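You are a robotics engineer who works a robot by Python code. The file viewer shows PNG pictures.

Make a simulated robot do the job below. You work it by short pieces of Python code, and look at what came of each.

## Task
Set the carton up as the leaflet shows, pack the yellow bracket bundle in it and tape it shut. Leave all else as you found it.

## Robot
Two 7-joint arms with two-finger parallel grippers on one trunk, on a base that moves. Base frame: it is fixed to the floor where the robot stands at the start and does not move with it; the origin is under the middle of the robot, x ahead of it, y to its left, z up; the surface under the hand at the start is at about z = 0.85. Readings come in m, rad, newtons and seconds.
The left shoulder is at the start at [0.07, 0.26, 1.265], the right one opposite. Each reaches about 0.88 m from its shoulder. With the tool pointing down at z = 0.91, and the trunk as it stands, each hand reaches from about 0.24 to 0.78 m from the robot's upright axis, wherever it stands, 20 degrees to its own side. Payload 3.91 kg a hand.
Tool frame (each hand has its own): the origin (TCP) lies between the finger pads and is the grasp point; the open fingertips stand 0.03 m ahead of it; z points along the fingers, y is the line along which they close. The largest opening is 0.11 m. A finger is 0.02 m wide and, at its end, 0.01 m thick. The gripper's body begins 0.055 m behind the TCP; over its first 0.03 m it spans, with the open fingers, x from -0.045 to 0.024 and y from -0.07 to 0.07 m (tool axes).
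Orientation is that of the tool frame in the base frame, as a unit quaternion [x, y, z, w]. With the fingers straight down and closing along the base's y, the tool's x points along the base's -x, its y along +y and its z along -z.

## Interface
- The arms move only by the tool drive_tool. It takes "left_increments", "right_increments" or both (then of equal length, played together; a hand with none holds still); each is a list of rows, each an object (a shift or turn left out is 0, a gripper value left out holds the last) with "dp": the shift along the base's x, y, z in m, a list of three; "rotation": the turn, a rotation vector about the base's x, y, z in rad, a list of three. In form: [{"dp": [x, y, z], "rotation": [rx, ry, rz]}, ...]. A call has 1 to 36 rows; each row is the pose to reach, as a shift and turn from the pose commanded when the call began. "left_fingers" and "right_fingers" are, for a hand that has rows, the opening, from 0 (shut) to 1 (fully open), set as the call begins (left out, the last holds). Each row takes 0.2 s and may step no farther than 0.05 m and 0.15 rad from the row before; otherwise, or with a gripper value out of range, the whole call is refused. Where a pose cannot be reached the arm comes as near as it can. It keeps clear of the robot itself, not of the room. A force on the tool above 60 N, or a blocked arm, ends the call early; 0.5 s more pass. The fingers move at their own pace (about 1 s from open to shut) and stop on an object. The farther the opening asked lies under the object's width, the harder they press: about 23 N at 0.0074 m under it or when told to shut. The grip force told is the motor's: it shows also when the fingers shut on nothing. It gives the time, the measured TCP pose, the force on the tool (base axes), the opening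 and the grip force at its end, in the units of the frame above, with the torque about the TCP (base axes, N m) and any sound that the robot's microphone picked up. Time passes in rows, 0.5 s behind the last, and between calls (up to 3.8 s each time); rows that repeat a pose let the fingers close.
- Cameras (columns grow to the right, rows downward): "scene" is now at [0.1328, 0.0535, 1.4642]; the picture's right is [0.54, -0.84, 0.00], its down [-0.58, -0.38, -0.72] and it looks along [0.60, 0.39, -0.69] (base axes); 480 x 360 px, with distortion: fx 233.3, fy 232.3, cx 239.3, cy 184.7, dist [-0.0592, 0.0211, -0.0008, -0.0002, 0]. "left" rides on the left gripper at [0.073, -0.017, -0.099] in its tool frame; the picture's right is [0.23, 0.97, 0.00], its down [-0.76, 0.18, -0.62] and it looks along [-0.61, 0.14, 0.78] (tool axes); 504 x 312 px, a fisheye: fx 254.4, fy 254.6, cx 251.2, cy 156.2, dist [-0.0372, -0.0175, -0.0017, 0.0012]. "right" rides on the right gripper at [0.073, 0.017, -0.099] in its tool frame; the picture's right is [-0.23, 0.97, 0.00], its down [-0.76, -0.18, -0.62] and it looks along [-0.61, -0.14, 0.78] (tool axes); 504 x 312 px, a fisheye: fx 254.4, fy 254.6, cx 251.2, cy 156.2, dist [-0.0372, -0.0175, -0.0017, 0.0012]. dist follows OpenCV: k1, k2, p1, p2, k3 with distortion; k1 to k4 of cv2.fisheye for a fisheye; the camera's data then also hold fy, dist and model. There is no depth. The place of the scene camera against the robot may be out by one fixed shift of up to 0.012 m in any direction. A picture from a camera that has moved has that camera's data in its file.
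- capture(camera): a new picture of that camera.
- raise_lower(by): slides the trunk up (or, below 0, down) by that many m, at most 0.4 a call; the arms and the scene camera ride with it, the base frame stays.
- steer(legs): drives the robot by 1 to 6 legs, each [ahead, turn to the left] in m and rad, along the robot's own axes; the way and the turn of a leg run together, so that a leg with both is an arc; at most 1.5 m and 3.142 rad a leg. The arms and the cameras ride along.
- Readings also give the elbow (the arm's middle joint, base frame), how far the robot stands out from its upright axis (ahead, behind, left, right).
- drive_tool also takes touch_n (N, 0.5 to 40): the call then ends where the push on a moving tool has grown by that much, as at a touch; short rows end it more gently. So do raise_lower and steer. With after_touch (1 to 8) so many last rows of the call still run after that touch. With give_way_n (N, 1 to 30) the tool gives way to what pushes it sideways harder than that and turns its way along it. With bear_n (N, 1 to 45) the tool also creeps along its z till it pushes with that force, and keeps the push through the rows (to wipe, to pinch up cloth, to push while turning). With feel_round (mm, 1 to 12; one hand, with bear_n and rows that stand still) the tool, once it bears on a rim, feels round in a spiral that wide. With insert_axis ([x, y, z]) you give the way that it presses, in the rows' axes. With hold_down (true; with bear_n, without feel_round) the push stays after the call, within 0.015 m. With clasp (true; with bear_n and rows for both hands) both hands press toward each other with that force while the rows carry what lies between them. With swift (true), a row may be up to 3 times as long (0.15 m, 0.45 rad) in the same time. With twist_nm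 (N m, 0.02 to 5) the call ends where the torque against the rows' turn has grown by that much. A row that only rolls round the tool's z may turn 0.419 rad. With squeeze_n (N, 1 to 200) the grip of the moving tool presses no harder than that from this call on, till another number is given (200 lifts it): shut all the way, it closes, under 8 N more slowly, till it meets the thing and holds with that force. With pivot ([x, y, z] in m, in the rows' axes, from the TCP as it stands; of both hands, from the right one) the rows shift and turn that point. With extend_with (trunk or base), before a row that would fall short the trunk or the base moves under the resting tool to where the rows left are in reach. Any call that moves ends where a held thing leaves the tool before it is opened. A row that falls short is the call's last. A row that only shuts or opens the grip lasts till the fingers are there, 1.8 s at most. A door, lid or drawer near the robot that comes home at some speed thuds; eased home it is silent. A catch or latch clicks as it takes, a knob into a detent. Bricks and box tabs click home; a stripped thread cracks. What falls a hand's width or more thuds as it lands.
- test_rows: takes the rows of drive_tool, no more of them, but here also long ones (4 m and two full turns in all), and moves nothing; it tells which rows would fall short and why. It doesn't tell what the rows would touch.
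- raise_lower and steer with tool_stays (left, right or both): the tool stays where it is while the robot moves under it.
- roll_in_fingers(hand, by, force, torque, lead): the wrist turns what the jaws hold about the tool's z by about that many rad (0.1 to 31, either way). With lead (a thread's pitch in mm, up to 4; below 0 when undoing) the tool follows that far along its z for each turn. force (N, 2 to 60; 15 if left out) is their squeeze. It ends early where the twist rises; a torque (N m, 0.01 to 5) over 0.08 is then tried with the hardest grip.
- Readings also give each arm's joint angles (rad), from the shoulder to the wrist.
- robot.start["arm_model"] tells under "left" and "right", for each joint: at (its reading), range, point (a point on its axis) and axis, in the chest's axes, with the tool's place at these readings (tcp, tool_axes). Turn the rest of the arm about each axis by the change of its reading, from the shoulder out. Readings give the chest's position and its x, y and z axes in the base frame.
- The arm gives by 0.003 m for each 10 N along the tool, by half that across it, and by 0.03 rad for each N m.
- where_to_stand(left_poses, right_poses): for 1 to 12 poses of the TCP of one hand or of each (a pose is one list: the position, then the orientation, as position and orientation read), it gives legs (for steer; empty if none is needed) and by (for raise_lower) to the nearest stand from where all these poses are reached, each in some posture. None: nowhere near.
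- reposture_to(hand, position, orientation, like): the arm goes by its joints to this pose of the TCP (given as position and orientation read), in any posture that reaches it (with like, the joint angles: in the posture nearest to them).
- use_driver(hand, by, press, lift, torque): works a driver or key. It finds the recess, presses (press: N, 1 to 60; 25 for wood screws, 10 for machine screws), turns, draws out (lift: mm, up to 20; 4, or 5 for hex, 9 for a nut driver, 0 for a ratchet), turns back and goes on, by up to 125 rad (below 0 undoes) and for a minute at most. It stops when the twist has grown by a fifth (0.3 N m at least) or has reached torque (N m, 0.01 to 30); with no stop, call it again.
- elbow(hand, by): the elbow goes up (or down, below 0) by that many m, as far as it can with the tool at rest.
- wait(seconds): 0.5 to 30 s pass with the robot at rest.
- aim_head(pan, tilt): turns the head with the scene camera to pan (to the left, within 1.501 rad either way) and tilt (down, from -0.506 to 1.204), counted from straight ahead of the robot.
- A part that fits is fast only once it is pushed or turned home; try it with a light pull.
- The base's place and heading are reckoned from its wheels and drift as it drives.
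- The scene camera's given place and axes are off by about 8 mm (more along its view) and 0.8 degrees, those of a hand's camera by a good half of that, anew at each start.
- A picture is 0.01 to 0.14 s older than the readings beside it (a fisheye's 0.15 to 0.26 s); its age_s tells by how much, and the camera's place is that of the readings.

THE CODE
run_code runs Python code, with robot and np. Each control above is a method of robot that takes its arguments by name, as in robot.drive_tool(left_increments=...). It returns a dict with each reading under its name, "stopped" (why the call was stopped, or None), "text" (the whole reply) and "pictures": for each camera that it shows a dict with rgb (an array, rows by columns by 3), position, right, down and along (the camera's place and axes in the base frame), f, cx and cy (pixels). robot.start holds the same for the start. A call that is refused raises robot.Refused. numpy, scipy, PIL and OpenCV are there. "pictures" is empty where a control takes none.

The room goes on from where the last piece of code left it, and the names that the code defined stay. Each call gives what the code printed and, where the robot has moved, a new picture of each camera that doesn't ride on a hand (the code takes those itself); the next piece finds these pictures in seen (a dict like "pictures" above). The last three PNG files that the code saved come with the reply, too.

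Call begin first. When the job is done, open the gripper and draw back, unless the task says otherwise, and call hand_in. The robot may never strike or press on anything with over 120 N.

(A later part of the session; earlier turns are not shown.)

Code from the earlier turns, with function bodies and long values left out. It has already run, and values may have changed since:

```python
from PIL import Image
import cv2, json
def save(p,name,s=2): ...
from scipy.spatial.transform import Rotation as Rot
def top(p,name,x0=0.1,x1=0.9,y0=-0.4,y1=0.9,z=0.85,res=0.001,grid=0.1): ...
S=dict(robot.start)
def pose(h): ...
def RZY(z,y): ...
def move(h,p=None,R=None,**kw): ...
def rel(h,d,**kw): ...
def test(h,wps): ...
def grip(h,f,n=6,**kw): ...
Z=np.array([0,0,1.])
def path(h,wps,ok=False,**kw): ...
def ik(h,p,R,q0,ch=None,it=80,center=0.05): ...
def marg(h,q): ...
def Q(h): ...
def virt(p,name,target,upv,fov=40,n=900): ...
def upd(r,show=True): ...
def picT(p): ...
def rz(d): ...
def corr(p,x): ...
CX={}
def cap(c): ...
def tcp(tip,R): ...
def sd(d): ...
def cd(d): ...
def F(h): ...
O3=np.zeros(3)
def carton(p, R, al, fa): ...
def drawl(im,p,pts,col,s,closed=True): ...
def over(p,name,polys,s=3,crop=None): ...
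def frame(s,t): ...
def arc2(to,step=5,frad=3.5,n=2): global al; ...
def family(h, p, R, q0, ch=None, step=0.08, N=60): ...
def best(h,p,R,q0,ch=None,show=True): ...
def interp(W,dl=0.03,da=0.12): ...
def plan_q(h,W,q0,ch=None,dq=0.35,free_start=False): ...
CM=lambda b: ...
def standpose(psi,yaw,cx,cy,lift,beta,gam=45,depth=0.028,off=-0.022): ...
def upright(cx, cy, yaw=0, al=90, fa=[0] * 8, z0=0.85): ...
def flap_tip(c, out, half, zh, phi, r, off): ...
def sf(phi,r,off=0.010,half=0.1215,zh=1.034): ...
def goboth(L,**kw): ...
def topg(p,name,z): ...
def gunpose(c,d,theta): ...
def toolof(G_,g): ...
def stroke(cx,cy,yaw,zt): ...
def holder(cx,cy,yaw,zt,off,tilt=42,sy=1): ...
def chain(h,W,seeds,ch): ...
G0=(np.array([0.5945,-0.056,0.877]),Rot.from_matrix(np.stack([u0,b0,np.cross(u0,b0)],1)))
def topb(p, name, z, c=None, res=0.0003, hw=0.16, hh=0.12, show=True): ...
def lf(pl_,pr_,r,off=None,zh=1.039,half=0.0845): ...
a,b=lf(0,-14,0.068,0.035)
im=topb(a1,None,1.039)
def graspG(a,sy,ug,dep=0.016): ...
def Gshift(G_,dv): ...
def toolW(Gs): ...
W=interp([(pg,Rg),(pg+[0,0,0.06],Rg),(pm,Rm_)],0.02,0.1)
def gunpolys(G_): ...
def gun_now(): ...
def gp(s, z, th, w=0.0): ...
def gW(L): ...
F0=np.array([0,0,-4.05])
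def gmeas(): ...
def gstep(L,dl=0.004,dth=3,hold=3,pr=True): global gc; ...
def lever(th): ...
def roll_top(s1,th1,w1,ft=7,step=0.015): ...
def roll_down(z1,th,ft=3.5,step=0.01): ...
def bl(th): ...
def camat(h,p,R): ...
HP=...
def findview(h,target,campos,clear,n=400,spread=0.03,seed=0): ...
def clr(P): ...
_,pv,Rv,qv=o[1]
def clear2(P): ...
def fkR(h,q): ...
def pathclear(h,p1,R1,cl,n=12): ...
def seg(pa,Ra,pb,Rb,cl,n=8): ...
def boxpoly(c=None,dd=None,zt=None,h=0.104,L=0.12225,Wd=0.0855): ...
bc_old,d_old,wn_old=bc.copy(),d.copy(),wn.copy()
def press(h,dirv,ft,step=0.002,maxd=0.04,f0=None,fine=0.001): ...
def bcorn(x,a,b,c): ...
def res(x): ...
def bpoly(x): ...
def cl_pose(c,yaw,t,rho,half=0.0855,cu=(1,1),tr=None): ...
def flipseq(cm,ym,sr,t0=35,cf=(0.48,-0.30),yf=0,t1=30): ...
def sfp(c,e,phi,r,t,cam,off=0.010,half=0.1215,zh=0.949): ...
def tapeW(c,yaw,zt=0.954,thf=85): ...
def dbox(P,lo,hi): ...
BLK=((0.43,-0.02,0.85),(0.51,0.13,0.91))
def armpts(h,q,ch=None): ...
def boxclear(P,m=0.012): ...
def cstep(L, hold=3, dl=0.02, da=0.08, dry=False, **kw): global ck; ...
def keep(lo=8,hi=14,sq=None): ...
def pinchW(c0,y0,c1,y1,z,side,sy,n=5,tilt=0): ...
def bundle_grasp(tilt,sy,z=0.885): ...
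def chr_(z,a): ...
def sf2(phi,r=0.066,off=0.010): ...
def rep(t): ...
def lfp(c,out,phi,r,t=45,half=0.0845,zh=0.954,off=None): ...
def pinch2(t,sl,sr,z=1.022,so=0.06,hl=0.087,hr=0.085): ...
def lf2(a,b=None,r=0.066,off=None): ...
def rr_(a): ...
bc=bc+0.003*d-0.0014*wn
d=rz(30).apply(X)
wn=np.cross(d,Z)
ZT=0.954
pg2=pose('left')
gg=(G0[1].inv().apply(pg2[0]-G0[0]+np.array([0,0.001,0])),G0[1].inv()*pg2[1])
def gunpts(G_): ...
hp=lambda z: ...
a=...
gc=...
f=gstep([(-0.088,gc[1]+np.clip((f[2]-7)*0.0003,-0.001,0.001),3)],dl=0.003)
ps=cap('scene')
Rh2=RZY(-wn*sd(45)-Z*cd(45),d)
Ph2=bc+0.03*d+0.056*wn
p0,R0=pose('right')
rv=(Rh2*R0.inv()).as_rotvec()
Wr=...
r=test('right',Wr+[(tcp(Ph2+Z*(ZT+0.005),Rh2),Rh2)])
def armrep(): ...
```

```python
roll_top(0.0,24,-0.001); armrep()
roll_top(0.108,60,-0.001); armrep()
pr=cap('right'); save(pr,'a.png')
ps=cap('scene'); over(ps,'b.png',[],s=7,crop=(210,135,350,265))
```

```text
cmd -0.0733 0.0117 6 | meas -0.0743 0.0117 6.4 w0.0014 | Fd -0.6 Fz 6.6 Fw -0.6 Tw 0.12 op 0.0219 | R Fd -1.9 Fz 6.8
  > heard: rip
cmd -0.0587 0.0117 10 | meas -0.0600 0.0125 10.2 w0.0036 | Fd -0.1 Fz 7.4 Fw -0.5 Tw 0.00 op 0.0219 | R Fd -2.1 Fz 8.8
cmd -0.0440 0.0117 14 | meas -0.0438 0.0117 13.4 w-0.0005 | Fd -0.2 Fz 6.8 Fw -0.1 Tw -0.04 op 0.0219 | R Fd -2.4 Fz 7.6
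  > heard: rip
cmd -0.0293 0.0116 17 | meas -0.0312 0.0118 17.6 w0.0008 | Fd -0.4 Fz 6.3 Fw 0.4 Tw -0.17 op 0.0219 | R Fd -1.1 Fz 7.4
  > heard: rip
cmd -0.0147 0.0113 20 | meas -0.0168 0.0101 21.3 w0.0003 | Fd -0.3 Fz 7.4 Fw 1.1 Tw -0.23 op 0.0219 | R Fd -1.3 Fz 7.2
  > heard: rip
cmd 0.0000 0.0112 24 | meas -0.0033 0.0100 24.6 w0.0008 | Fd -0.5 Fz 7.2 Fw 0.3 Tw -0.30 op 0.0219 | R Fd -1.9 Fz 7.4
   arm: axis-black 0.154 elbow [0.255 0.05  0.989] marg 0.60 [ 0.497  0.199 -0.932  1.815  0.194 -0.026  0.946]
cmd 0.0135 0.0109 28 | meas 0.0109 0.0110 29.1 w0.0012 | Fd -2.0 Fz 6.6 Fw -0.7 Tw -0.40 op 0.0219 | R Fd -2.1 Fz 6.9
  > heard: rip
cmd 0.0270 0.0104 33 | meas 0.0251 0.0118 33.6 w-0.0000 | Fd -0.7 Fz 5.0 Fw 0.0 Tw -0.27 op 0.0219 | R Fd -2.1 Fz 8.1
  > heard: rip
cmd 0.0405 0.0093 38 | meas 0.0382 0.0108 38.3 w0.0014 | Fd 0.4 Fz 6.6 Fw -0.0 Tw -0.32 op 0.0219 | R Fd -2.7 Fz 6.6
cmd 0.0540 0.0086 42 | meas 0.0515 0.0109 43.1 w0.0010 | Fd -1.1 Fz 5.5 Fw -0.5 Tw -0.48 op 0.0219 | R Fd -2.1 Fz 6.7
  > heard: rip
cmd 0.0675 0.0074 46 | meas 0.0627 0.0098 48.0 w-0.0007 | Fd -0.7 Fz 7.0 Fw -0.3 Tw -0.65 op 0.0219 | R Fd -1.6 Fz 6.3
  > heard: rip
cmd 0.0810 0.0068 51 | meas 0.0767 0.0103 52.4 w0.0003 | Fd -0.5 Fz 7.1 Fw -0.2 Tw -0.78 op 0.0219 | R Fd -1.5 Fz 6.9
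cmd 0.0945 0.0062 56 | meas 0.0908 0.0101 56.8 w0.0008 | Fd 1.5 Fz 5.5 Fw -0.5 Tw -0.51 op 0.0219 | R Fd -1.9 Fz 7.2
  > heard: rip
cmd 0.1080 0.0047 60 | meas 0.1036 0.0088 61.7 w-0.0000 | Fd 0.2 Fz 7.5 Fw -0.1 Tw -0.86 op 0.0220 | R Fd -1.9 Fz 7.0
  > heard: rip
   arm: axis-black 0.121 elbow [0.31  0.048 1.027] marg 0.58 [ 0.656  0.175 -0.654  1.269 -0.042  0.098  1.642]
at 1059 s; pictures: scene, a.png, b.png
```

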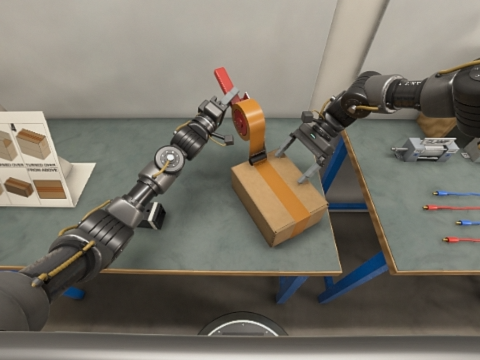

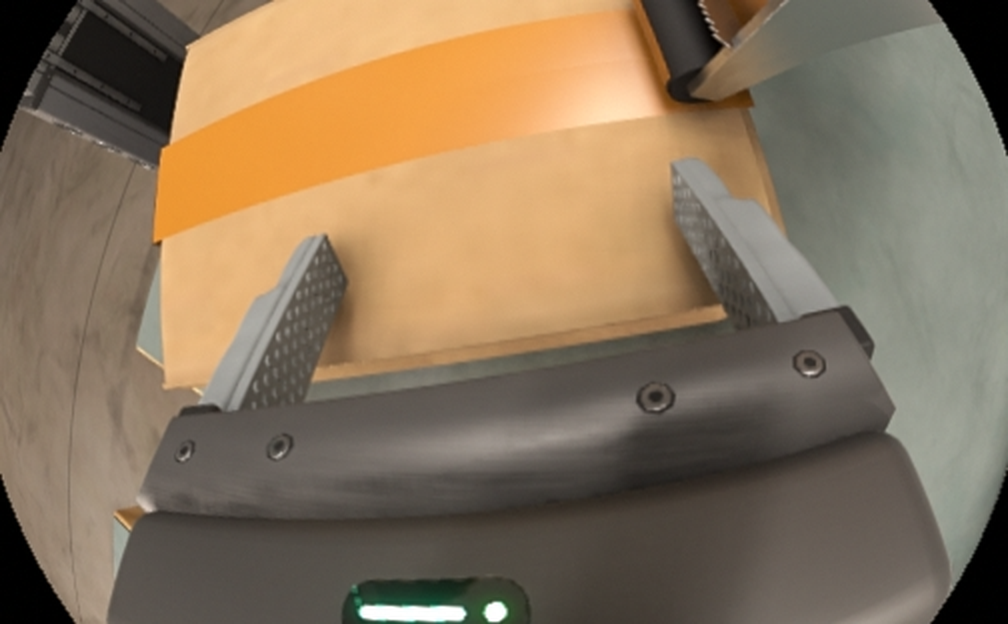

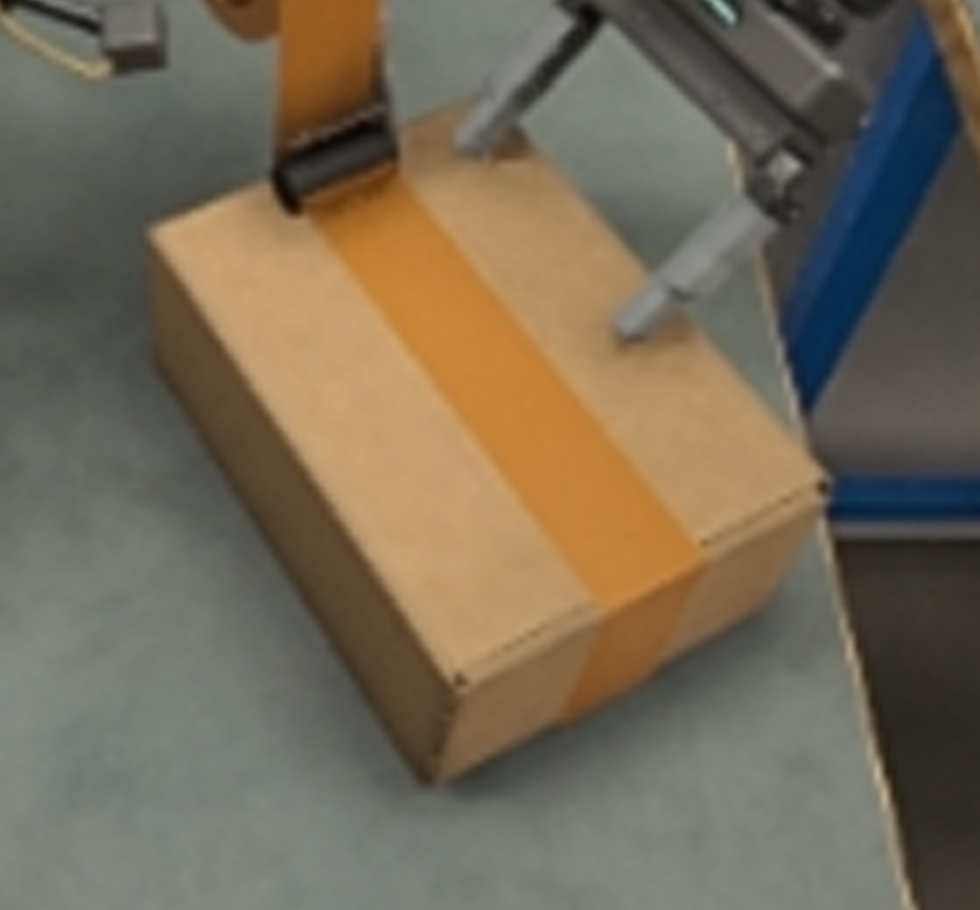

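```python
gstep([(0.119,0.0048,66)],dl=0.003)
gstep([(0.126,0.0042,72)],dl=0.003)
gstep([(0.131,0.001,78)],dl=0.003)
gstep([(0.133,-0.005,83)],dl=0.003); armrep()
roll_down(-0.032,83,ft=4.0,step=0.007); armrep()
p_,R_=pose('left'); print((p_+R_.apply(HP))[:,2].min())
```

```text
cmd 0.1190 0.0048 66 | meas 0.1163 0.0078 67.6 w-0.0002 | Fd -0.8 Fz 5.5 Fw -0.1 Tw -0.68 op 0.0220 | R Fd -2.4 Fz 6.7
cmd 0.1260 0.0042 72 | meas 0.1262 0.0052 72.7 w-0.0000 | Fd 2.7 Fz 3.2 Fw 0.4 Tw -0.08 op 0.0219 | R Fd -3.6 Fz 7.7
cmd 0.1310 0.0010 78 | meas 0.1315 0.0007 78.4 w0.0011 | Fd 1.0 Fz 3.0 Fw 1.1 Tw -0.07 op 0.0219 | R Fd -3.4 Fz 7.1
cmd 0.1330 -0.0050 83 | meas 0.1343 -0.0106 82.0 w0.0005 | Fd 4.4 Fz 0.1 Fw 0.0 Tw 0.55 op 0.0219 | R Fd -4.5 Fz 8.2
  > heard: rip
   arm: axis-black 0.105 elbow [0.34  0.022 1.052] marg 0.50 [ 0.756  0.098 -0.552  0.84  -0.185  0.23   1.857]
cmd 0.1332 -0.0120 83 | meas 0.1348 -0.0174 82.3 w0.0006 | Fd 5.0 Fz 0.5 Fw -0.4 Tw 0.49 op 0.0219 | R Fd -3.6 Fz 9.5
cmd 0.1338 -0.0190 83 | meas 0.1359 -0.0234 82.4 w0.0008 | Fd 3.7 Fz -0.4 Fw -0.1 Tw 0.47 op 0.0219 | R Fd -2.5 Fz 8.5
  > heard: rip
cmd 0.1337 -0.0260 83 | meas 0.1357 -0.0300 82.4 w-0.0005 | Fd 2.5 Fz 0.8 Fw -0.3 Tw 0.49 op 0.0219 | R Fd -3.3 Fz 8.7
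cmd 0.1328 -0.0320 83 | meas 0.1351 -0.0377 82.1 w0.0002 | Fd 5.2 Fz -0.2 Fw -0.1 Tw 0.49 op 0.0219 | R Fd -2.4 Fz 8.8
   arm: axis-black 0.089 elbow [0.343 0.011 1.054] marg 0.47 [ 0.766  0.068 -0.559  0.714 -0.173  0.328  1.829]
0.9001396762550719
at 1070 s; pictures: scene
```

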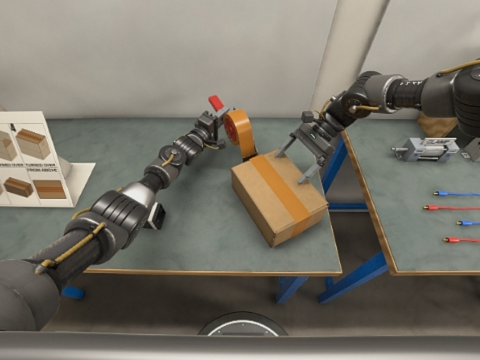

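```python
roll_down(-0.055,83,ft=4.0,step=0.006); armrep()
p_,R_=pose('left'); print((p_+R_.apply(HP))[:,2].min())
```

```text
cmd 0.1335 -0.0380 83 | meas 0.1362 -0.0426 82.3 w0.0001 | Fd 2.5 Fz 0.1 Fw 0.5 Tw 0.53 op 0.0219 | R Fd -2.9 Fz 8.5
  > heard: rip
cmd 0.1326 -0.0440 83 | meas 0.1354 -0.0493 82.1 w-0.0005 | Fd 5.2 Fz 1.1 Fw 0.0 Tw 0.60 op 0.0219 | R Fd -3.0 Fz 8.7
cmd 0.1333 -0.0500 83 | meas 0.1359 -0.0537 82.2 w-0.0011 | Fd 4.9 Fz 1.1 Fw -0.4 Tw 0.53 op 0.0219 | R Fd -2.6 Fz 8.2
  > heard: snap, rip
cmd 0.1338 -0.0550 83 | meas 0.1367 -0.0600 82.3 w0.0011 | Fd 2.5 Fz 0.5 Fw 0.5 Tw 0.50 op 0.0219 | R Fd -2.3 Fz 7.6
   arm: axis-black 0.079 elbow [ 0.351 -0.003  1.063] marg 0.43 [ 0.799  0.033 -0.571  0.55  -0.166  0.442  1.812]
0.8773475116794641
at 1075 s; pictures: scene
```

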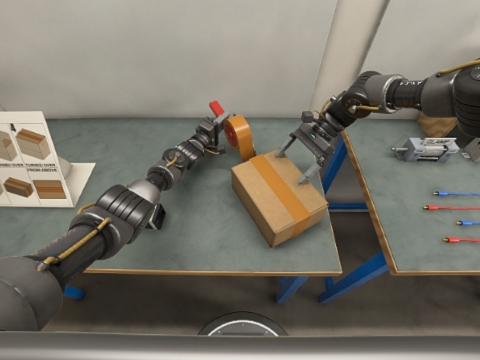

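```python
gc0=gc.copy()
for th in (76,68,60,54,49,46,44,42,40,38,36):
    f=F('left')-F0
    ds=np.clip((f@d-3.0)*0.0006,-0.001,0.001) if th>44 else 0
    n0=S.get('time'); f=gstep([(gc[0]+ds,gc[1],th)],dth=3.5)
    if 'snap' in S['text'] and 'heard' in S['text']: break
    if np.linalg.norm(f)>6.5: break
armrep()
```

```text
cmd 0.1335 -0.0550 76 | meas 0.1351 -0.0607 75.1 w-0.0012 | Fd 3.2 Fz 0.2 Fw 0.4 Tw 0.60 op 0.0219 | R Fd -2.6 Fz 9.2
cmd 0.1336 -0.0550 68 | meas 0.1366 -0.0596 66.9 w-0.0006 | Fd 4.1 Fz 0.0 Fw 0.2 Tw 0.72 op 0.0219 | R Fd -2.3 Fz 9.2
cmd 0.1343 -0.0550 60 | meas 0.1353 -0.0584 59.2 w0.0003 | Fd 3.4 Fz 0.1 Fw 1.0 Tw 0.59 op 0.0219 | R Fd -1.7 Fz 9.2
cmd 0.1346 -0.0550 54 | meas 0.1364 -0.0584 53.2 w-0.0012 | Fd 2.2 Fz -0.3 Fw -0.7 Tw 0.71 op 0.0219 | R Fd -2.7 Fz 8.5
cmd 0.1341 -0.0550 49 | meas 0.1357 -0.0586 48.3 w-0.0001 | Fd 1.2 Fz -0.7 Fw 0.1 Tw 0.59 op 0.0219 | R Fd -2.2 Fz 7.4
cmd 0.1331 -0.0550 46 | meas 0.1354 -0.0592 45.1 w-0.0004 | Fd 2.4 Fz 0.6 Fw 0.8 Tw 0.66 op 0.0219 | R Fd -2.8 Fz 7.9
cmd 0.1331 -0.0550 44 | meas 0.1368 -0.0578 43.1 w-0.0009 | Fd 3.4 Fz -1.2 Fw 0.1 Tw 0.74 op 0.0219 | R Fd -2.5 Fz 8.1
cmd 0.1331 -0.0550 42 | meas 0.1364 -0.0570 41.2 w-0.0001 | Fd 3.1 Fz -0.1 Fw -0.4 Tw 0.70 op 0.0220 | R Fd -0.9 Fz 7.7
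  > heard: snap
   arm: axis-black 0.096 elbow [0.309 0.05  1.026] marg 0.59 [ 0.661  0.188 -0.787  1.161  0.086  0.37   1.386]
at 1083 s; pictures: scene
```

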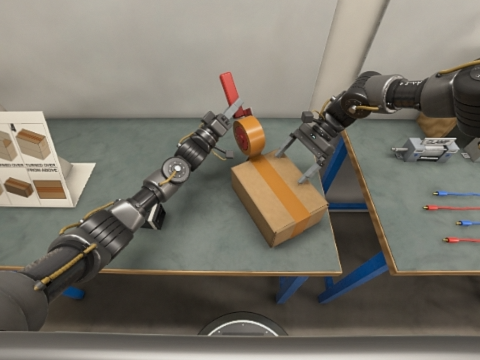

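```python
gstep([(0.141,-0.055,42)]); gstep([(0.158,-0.048,45)]); gstep([(0.175,0.0,50)],dl=0.008); gstep([(0.165,0.06,50)],dl=0.012)
rel('right',[0,0,0.035],dl=0.012,hold=3)
pr=cap('right'); save(pr,'a.png')
ps=cap('scene'); over(ps,'b.png',[],s=6,crop=(190,80,350,265))
```

```text
cmd 0.1410 -0.0550 42 | meas 0.1400 -0.0558 42.1 w-0.0002 | Fd -0.9 Fz 0.0 Fw 0.0 Tw 0.27 op 0.0220 | R Fd -0.8 Fz 7.9
cmd 0.1580 -0.0480 45 | meas 0.1566 -0.0483 45.3 w0.0007 | Fd -0.5 Fz 0.4 Fw -0.1 Tw 0.35 op 0.0220 | R Fd -1.8 Fz 7.6
cmd 0.1750 0.0000 50 | meas 0.1731 0.0001 50.4 w0.0006 | Fd 0.1 Fz 0.2 Fw 0.5 Tw 0.31 op 0.0220 | R Fd -1.2 Fz 8.5
cmd 0.1650 0.0600 50 | meas 0.1623 0.0599 50.4 w-0.0001 | Fd -1.3 Fz -1.3 Fw -0.1 Tw 0.30 op 0.0220 | R Fd -1.7 Fz 8.5
t=1092.8 stop=None
 l p=[ 0.7594 -0.1948  1.1645] F=[ 0.1  0.1 -4.4] T=[ 0.19 -0.25  0.01] op=0.0220 gf=23.0
 r p=[ 0.5766 -0.4001  1.0151] F=[-0.3 -0.7 -0.4] T=[0.02 0.05 0.03] op=0.1045 gf=0.0
at 1093 s; pictures: scene, a.png, b.png
```

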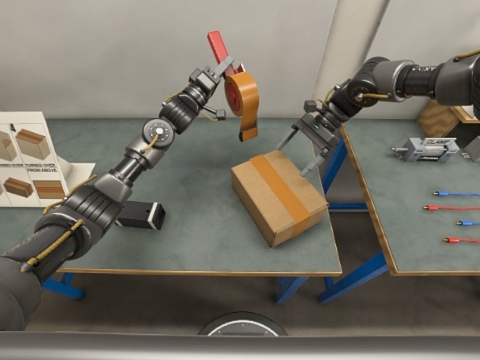

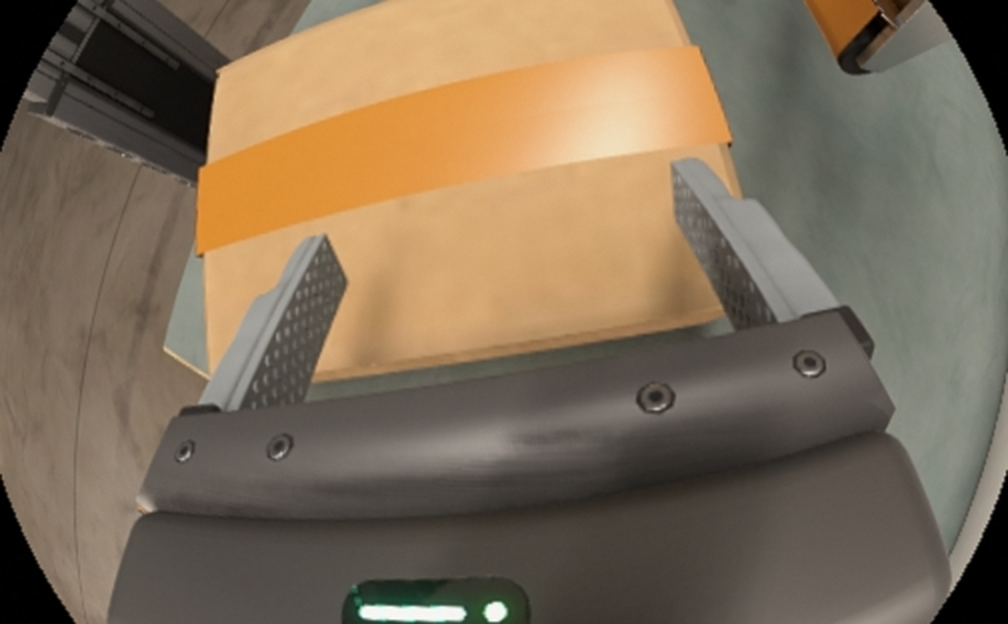

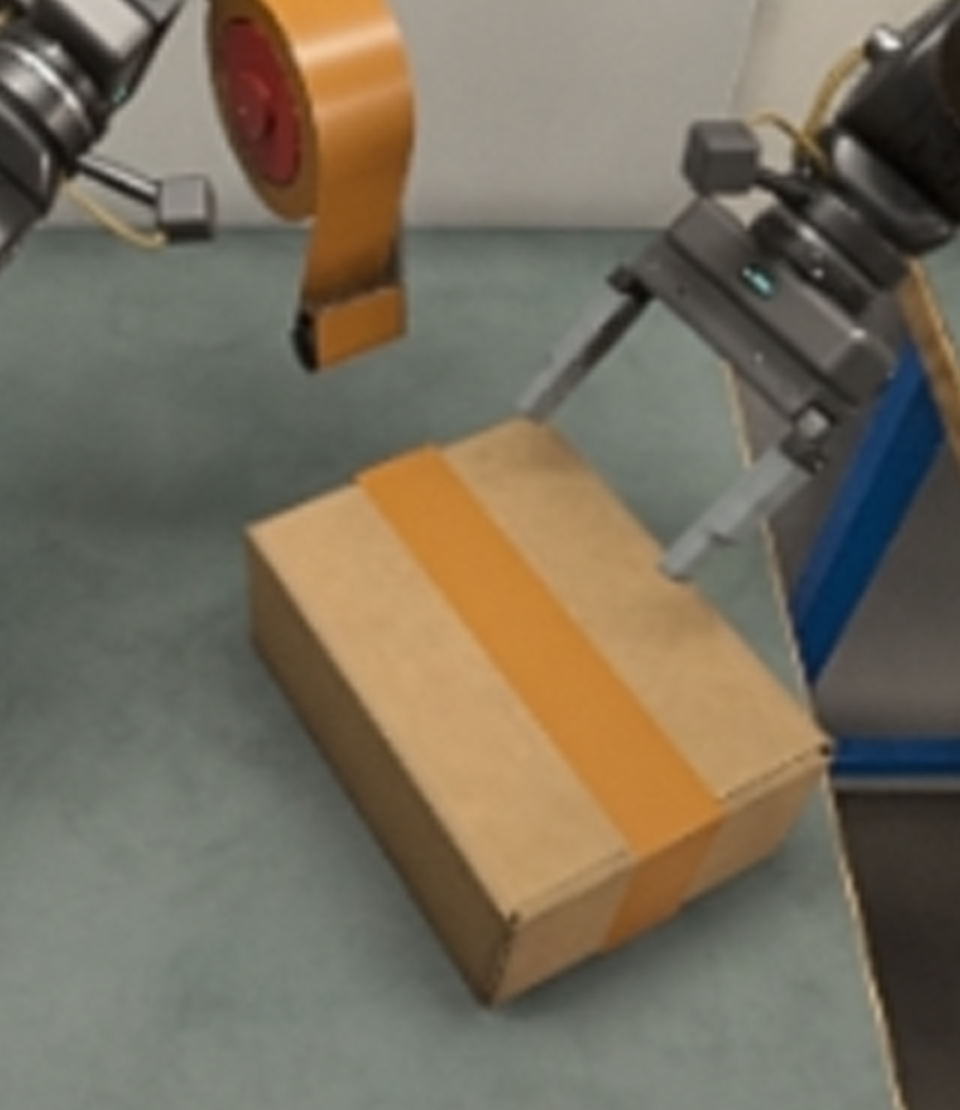

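```python
Rr=rz(30-36.8); pv2=bc+Rr.apply(pv-bc_old)-0.06*Z; Rv2=Rr*Rv
p0,R0=pose('right'); Wv=[(p0+0.05*wn+0.04*d+0.01*Z,Rot.from_rotvec((Rv2*R0.inv()).as_rotvec()*0.4)*R0),(pv2,Rv2)]
print(pv2); r=test('right',Wv)
def clear3(P):
    L=(P-np.array([bc[0],bc[1],0])); s_=L@d; w_=L@wn
    return not((np.abs(s_)<0.137)&(np.abs(w_)<0.10)&(P[:,2]<ZT+0.015)).any() and not((s_>0.1)&(w_<0.045)&(P[:,2]>0.98)).any() and P[:,2].min()>0.89
print(seg(p0,R0,*Wv[0],clear3),seg(*Wv[0],*Wv[1],clear3))
if 'fall short' not in r['text']:
    path('right',Wv,dl=0.025,hold=3)
    pr=cap('right'); save(pr,'a.png'); virt(pr,'b.png',np.array([bc[0],bc[1],ZT-0.05])+0.122*d,Z,fov=45)
```

```text
[ 0.7501 -0.4192  0.9737]
every row is in reach
[True, True, True, True, True, True, True, True] [True, True, True, True, True, True, True, True]
t=1095.5 stop=None
 l p=[ 0.7596 -0.1946  1.1644] F=[-0.3  0.1 -3.6] T=[ 0.16 -0.27  0.03] op=0.0220 gf=23.0
 r p=[ 0.7489 -0.419   0.9725] F=[-1.  -0.3  0.2] T=[ 0.03 -0.   -0.01] op=0.1045 gf=0.0
at 1095 s; pictures: scene, a.png, b.png
```

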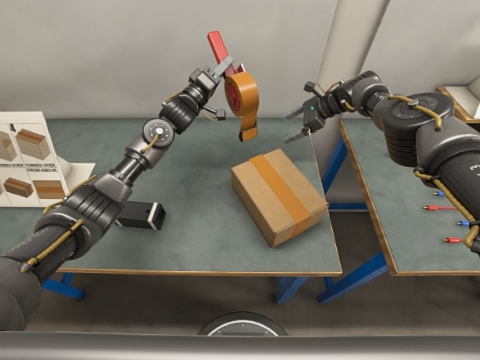

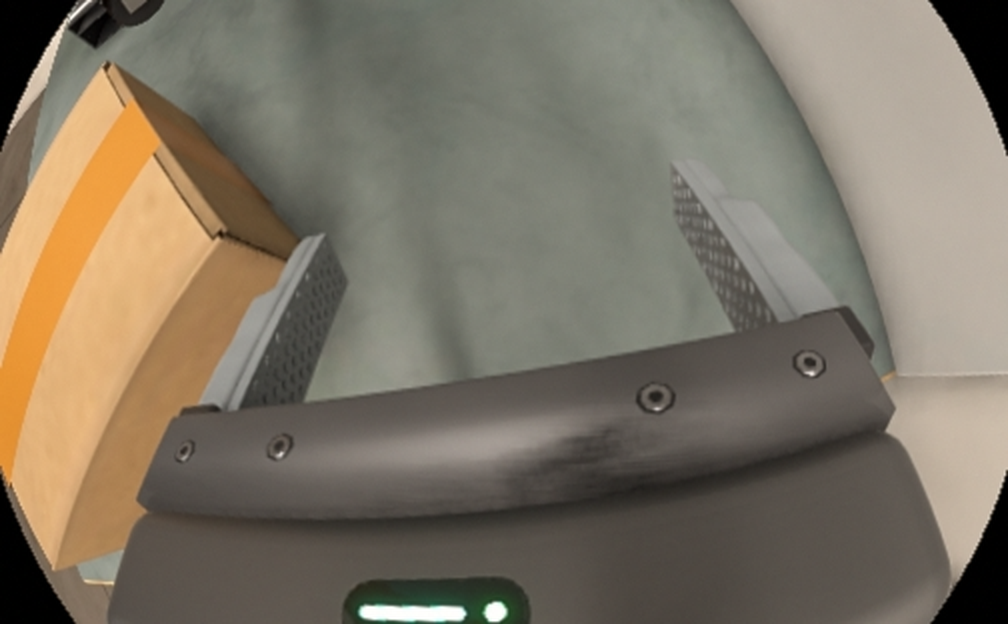

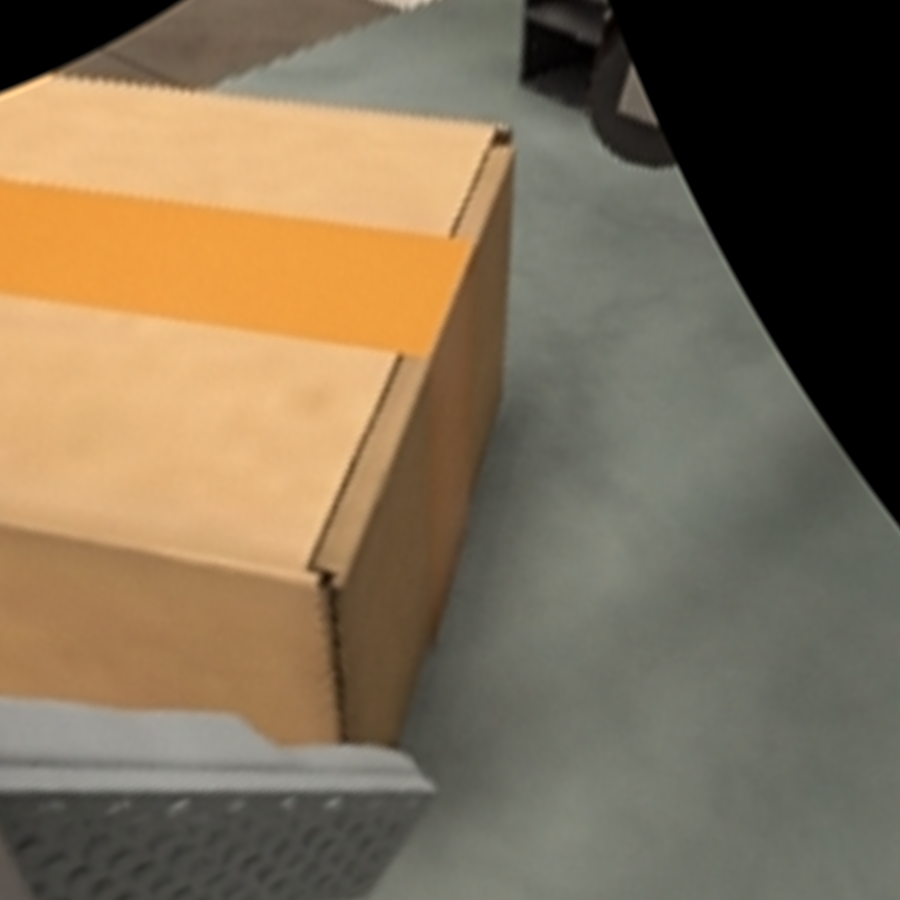

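```python
path('right',[Wv[0],(np.array([0.55,-0.52,1.06]),Rh2)],dl=0.03)
upd(robot.raise_lower(by=1.42-S['chest position'][2])); print(S['chest position'],Q('left'))
r=test('left',[W[i] for i in (24,22,20,18,16,14,12,10,8,6,4,3,0)])
if 'fall short' not in r['text']:
    path('left',[W[i] for i in (24,22,20,18,16,14,12)]); print(Q('left'))
    path('left',[W[i] for i in (10,8,6,4,3)],dl=0.025,da=0.08,hold=3); print(Q('left'))
    ps=cap('scene'); over(ps,'a.png',gunpolys(gun_now()),s=5,crop=(60,100,260,260))
```

```text
t=1097.9 stop=None
 l p=[ 0.7594 -0.195   1.1649] F=[-0.3  0.1 -3.6] T=[ 0.19 -0.23  0.04] op=0.0220 gf=22.6
 r p=[ 0.5505 -0.5218  1.0609] F=[0.2 0.  0.6] T=[-0.04 -0.01  0.02] op=0.1045 gf=0.1
t=1099.8 stop=None
 l p=[ 0.7604 -0.1943  1.2722] F=[ 0.4 -0.1 -3.8] T=[ 0.2  -0.22  0.01] op=0.0220 gf=23.3
 r p=[ 0.5508 -0.521   1.1689] F=[ 0.4 -0.4 -1. ] T=[-0.04 -0.01 -0.01] op=0.1045 gf=0.2
[-0.0035 -0.2642  1.4171] [ 0.81   0.232 -0.712  1.251 -0.035  0.131  1.616]
every row is in reach
t=1104.4 stop=None
 l p=[0.5913 0.0405 1.0872] F=[-0.4  0.5 -3.3] T=[ 0.35 -0.02  0.  ] op=0.0220 gf=23.1
 r p=[ 0.5505 -0.52    1.168 ] F=[ 0.5 -0.1 -0.1] T=[-0.01  0.04  0.01] op=0.1045 gf=0.1
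[ 0.483  0.504 -0.801  1.906  0.805 -1.491  1.344]
t=1107.8 stop=None
 l p=[0.5897 0.1419 0.9481] F=[-0.3  0.  -4.1] T=[0.29 0.12 0.01] op=0.0220 gf=23.2
 r p=[ 0.5503 -0.5199  1.1682] F=[-0.  -0.5  0. ] T=[ 0.05 -0.02  0.  ] op=0.1045 gf=0.0
[ 0.674  0.257 -0.565  0.969  0.684 -1.747  1.346]
at 1108 s; pictures: scene, a.png
```

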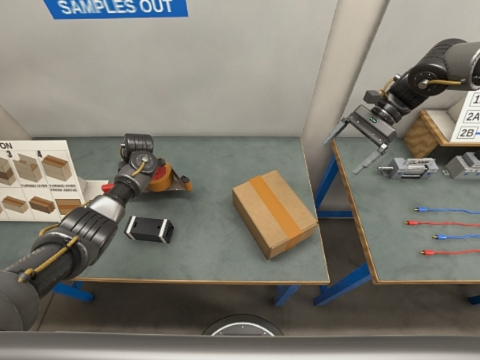

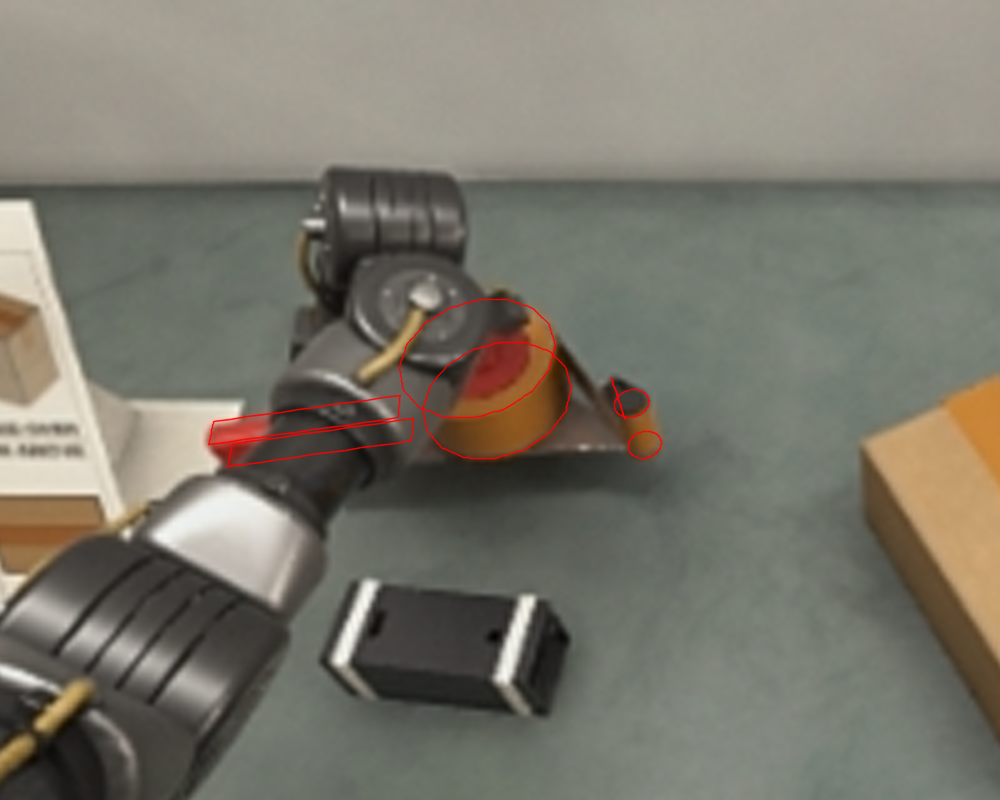

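```python
move('left',pg2[0]+Z*0.012,pg2[1],dl=0.015,hold=2)
f=press('left',-Z,4.2,step=0.002,maxd=0.02,f0=F0)
assert f>3.5
grip('left',0.45)
path('left',[W[1],W[3],W[4],W[6]],dl=0.02,da=0.08,hold=2)
pl=cap('left'); over(pl,'a.png',gunpolys(G0),s=2)
path('left',[W[8],W[10],W[12],W[14],W[16],W[18],W[20]],f=1.0,hold=2)
ps=cap('scene'); over(ps,'b.png',gunpolys(G0),s=4,crop=(40,90,340,290))
```

```text
t=1109.2 stop=None
 l p=[0.5897 0.1408 0.8999] F=[-0.7  0.2 -3.1] T=[0.27 0.19 0.01] op=0.0220 gf=22.9
 r p=[ 0.5506 -0.5199  1.168 ] F=[ 0.3 -0.1  0.4] T=[ 0.02 -0.02  0.01] op=0.1045 gf=0.0
  0.0140 F 4.7 [0.5911 0.1427 0.8883]
t=1117.4 stop=None
 l p=[0.5911 0.1427 0.8881] F=[0.6 0.3 0.3] T=[-0.01  0.02 -0.03] op=0.0499 gf=0.1
 r p=[ 0.5502 -0.5202  1.1681] F=[ 0.1 -0.1 -0.3] T=[-0.01  0.03  0.  ] op=0.1045 gf=0.0
t=1119.5 stop=None
 l p=[0.5912 0.1067 0.9921] F=[ 0.1 -0.6  0.4] T=[-0.02 -0.02  0.02] op=0.0499 gf=0.2
 r p=[ 0.5501 -0.5201  1.1682] F=[-0.2  0.4  0. ] T=[ 0.02 -0.01  0.  ] op=0.1045 gf=0.1
t=1122.8 stop=None
 l p=[ 0.5957 -0.0504  1.2093] F=[ 0.3 -0.3 -0.2] T=[-0.03 -0.03  0.02] op=0.1100 gf=0.1
 r p=[ 0.5502 -0.5201  1.1681] F=[-0.3 -1.   0.7] T=[ 0.03 -0.03 -0.05] op=0.1045 gf=0.0
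at 1123 s; pictures: scene, a.png, b.png
```

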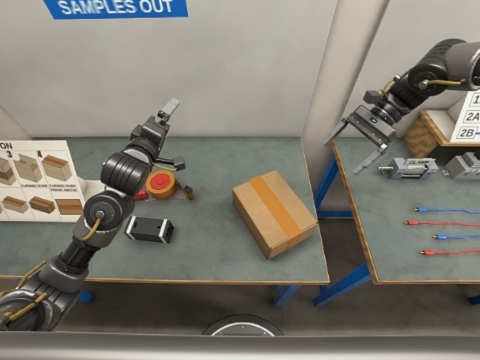

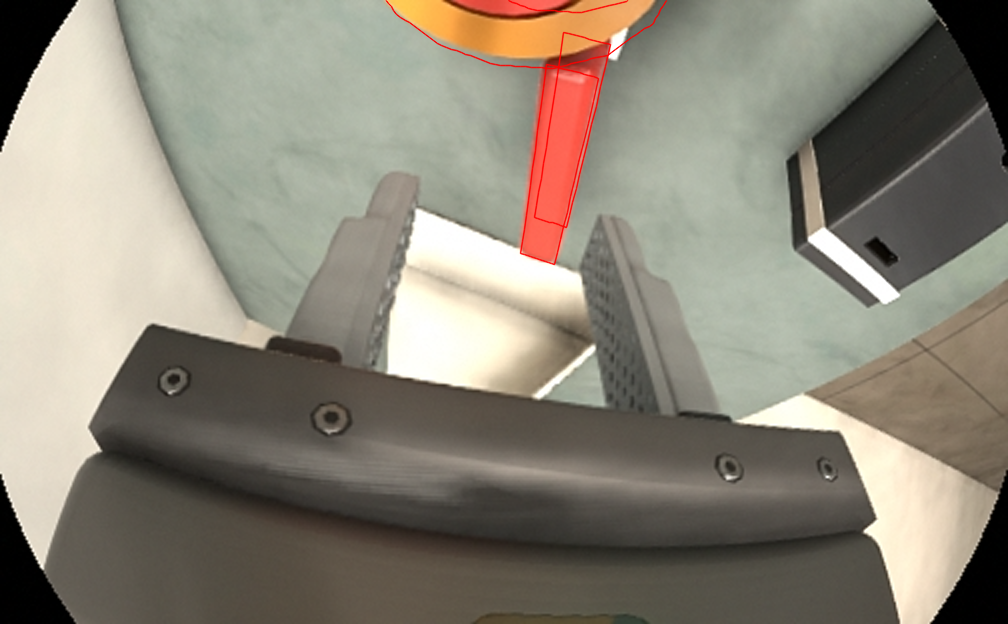

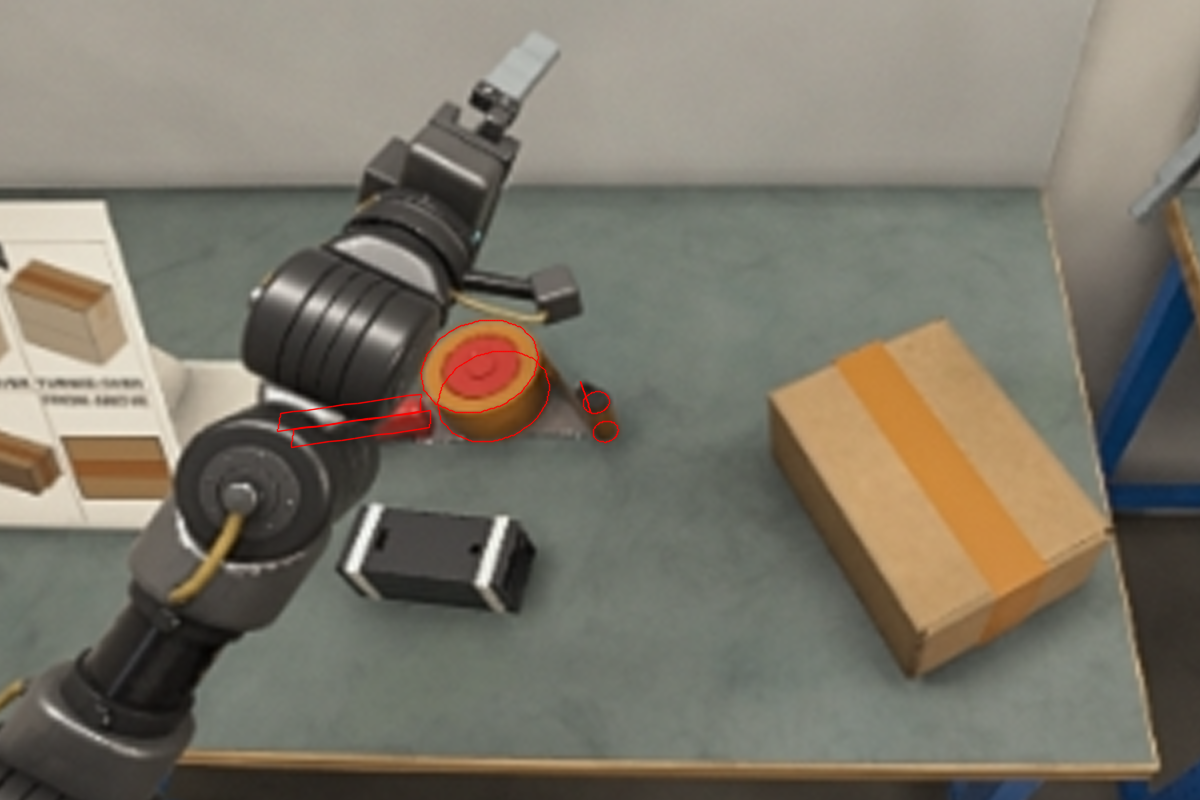

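```python
path('left',[(np.array([0.56,-0.08,1.33]),W[22][1])]); 
upd(robot.wait(seconds=20),False); print([l for l in S['text'].split('\n') if 'heard' in l])
ps=cap('scene')
p00=corr(picT(robot.start['pictures']['scene']),CX['scene'])
a=top(p00,None,0.28,0.98,-0.6,0.6,z=0.87,res=0.001,grid=0.1); b=top(ps,None,0.28,0.98,-0.6,0.6,z=0.87,res=0.001,grid=0.1)
Image.fromarray(np.concatenate([np.asarray(a),np.asarray(b)],0)).save('a.png')
im=np.asarray(robot.start['pictures']['scene']['rgb']).astype(np.uint8); Image.fromarray(cv2.resize(im,None,fx=3,fy=3,interpolation=cv2.INTER_CUBIC)).save('b.png')
over(ps,'c.png',[],s=3)
```

```text
t=1124.1 stop=None
 l p=[ 0.5589 -0.079   1.3299] F=[ 0.3 -0.8 -0.4] T=[-0.01  0.01  0.01] op=0.1100 gf=0.1
 r p=[ 0.55   -0.5198  1.1679] F=[0.8 0.8 0.2] T=[ 0.01 -0.02  0.01] op=0.1045 gf=0.2
[]
Traceback (most recent call last):
  File "code189", line 5, in <module>
    a=top(p00,None,0.28,0.98,-0.6,0.6,z=0.87,res=0.001,grid=0.1); b=top(ps,None,0.28,0.98,-0.6,0.6,z=0.87,res=0.001,grid=0.1)
  File "code2", line 49, in top
    Image.fromarray(im).save(name)
    ~~~~~~~~~~~~~~~~~~~~~~~~^^^^^^
ValueError: unknown file extension:
at 1144 s; pictures: scene
```

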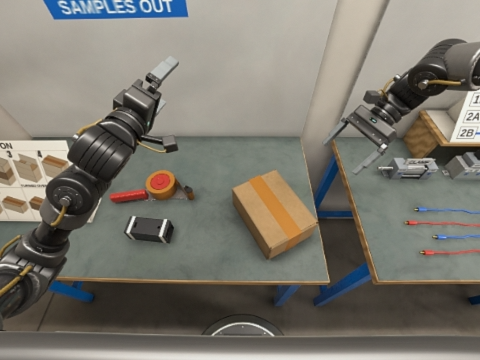

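```python
top(p00,'t0.png',0.28,0.98,-0.6,0.6,z=0.88,res=0.001,grid=0.1); top(ps,'t1.png',0.28,0.98,-0.6,0.6,z=0.88,res=0.001,grid=0.1)
im=np.asarray(robot.start['pictures']['scene']['rgb']).astype(np.uint8); Image.fromarray(cv2.resize(im,None,fx=3,fy=3,interpolation=cv2.INTER_CUBIC)).save('b.png')
```

```text
at 1144 s; pictures: t0.png, t1.png, b.png
```

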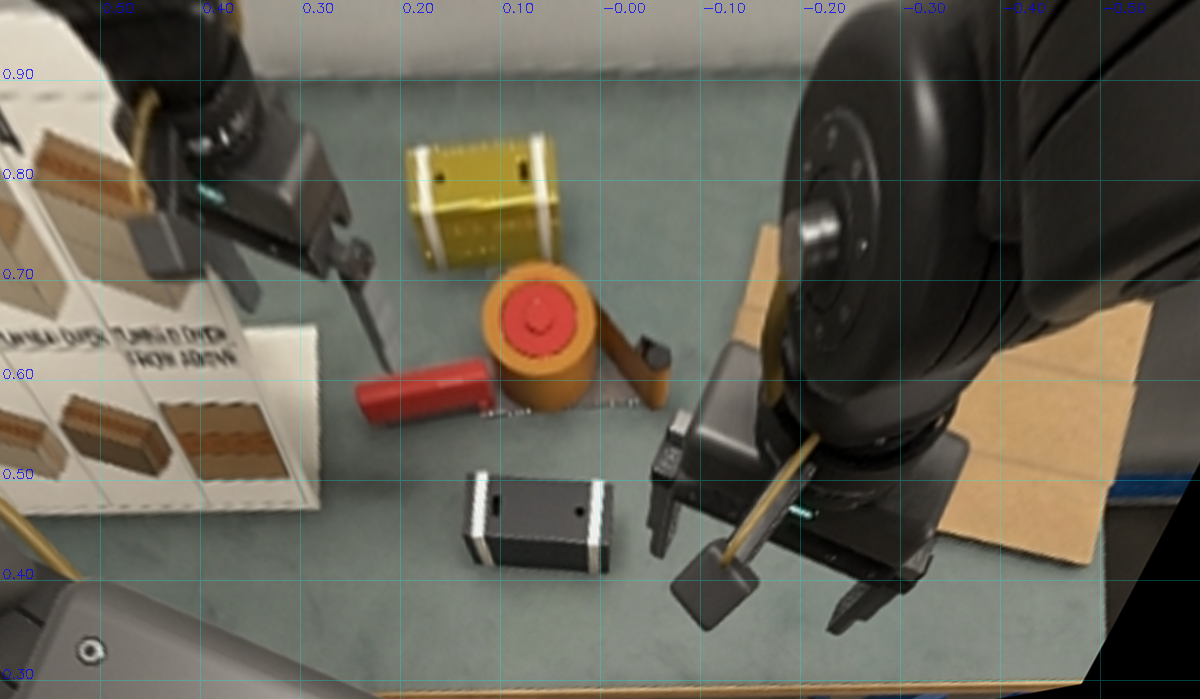

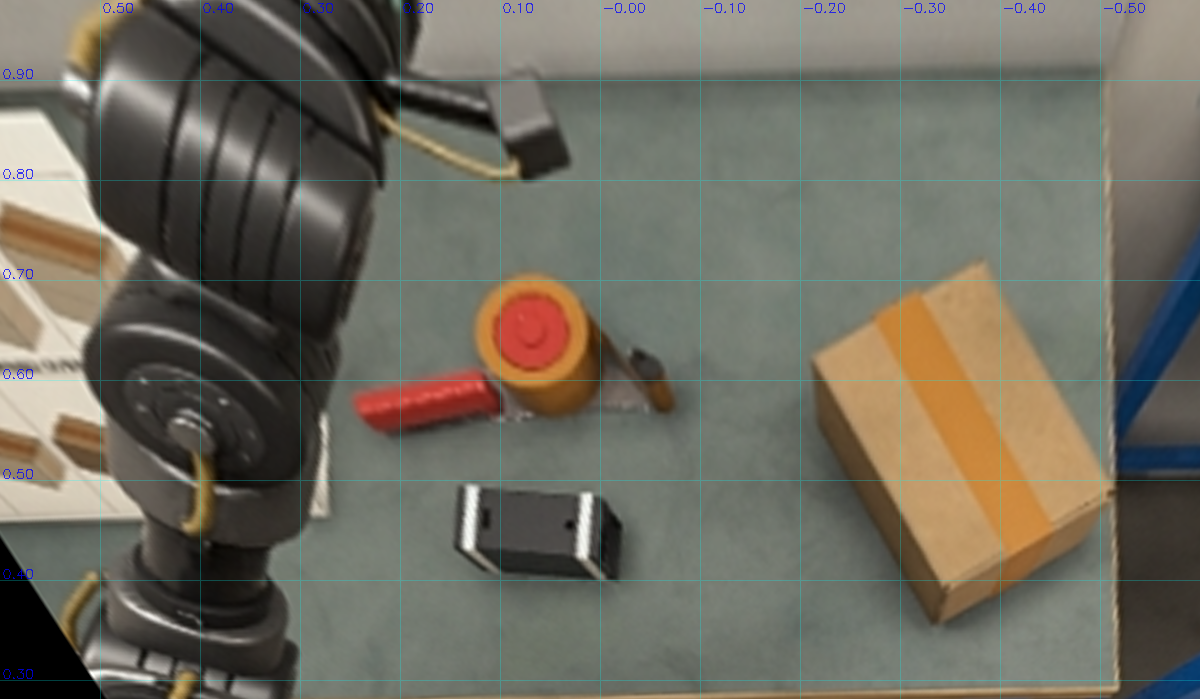

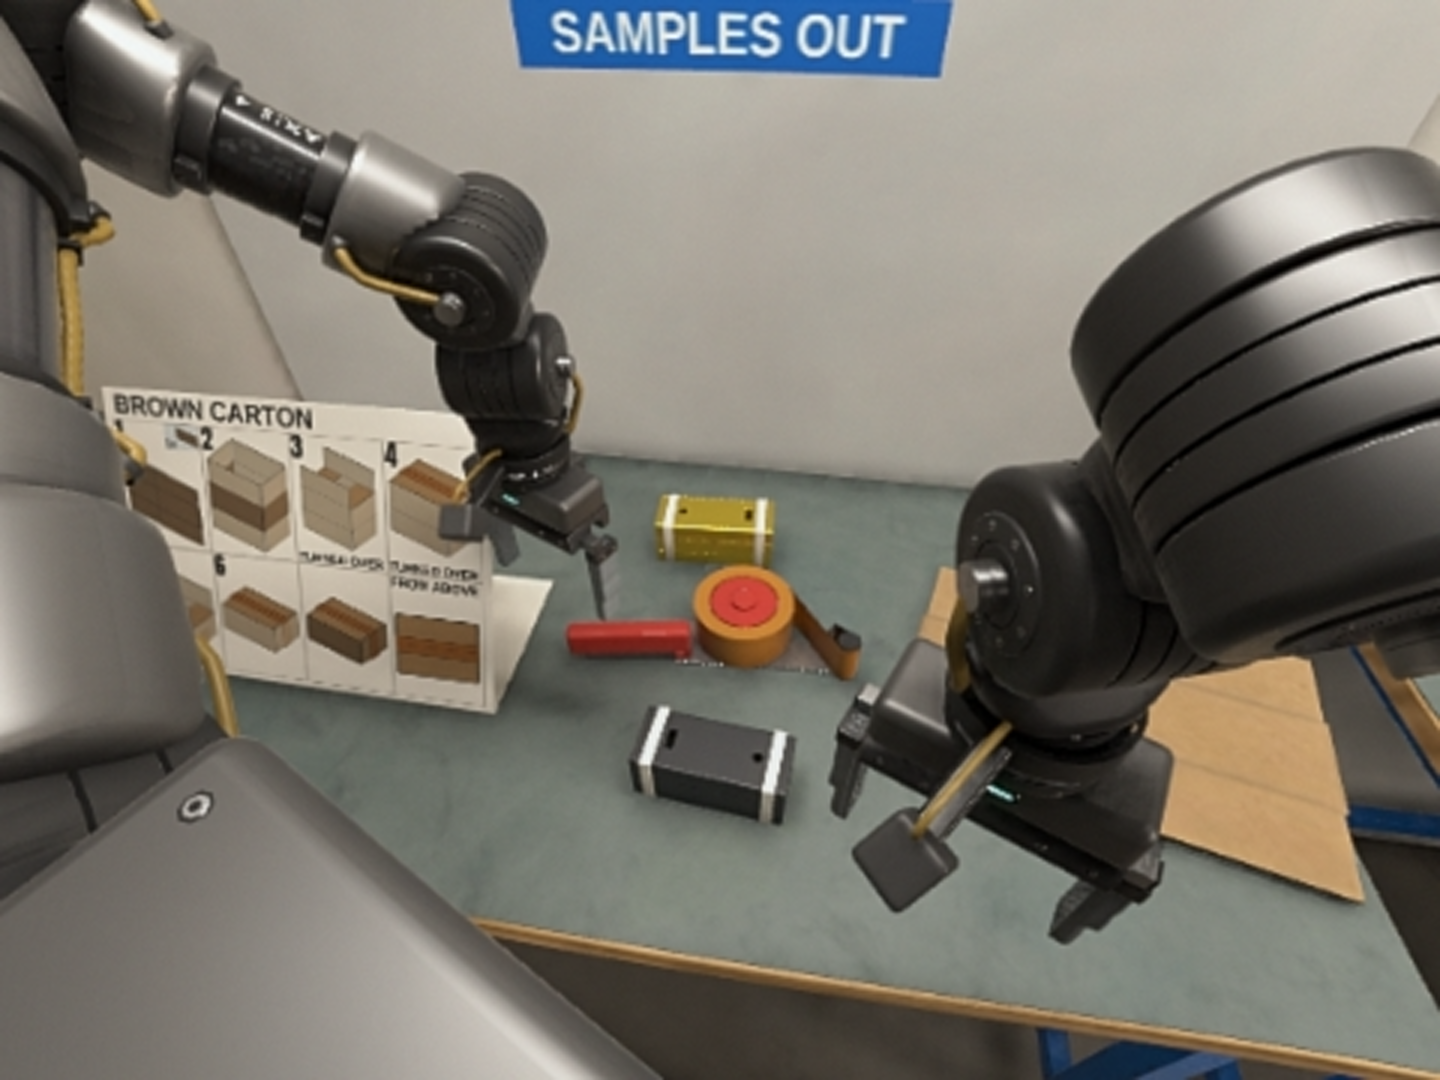

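Request:
hand_in()

```text
Handed in.
```

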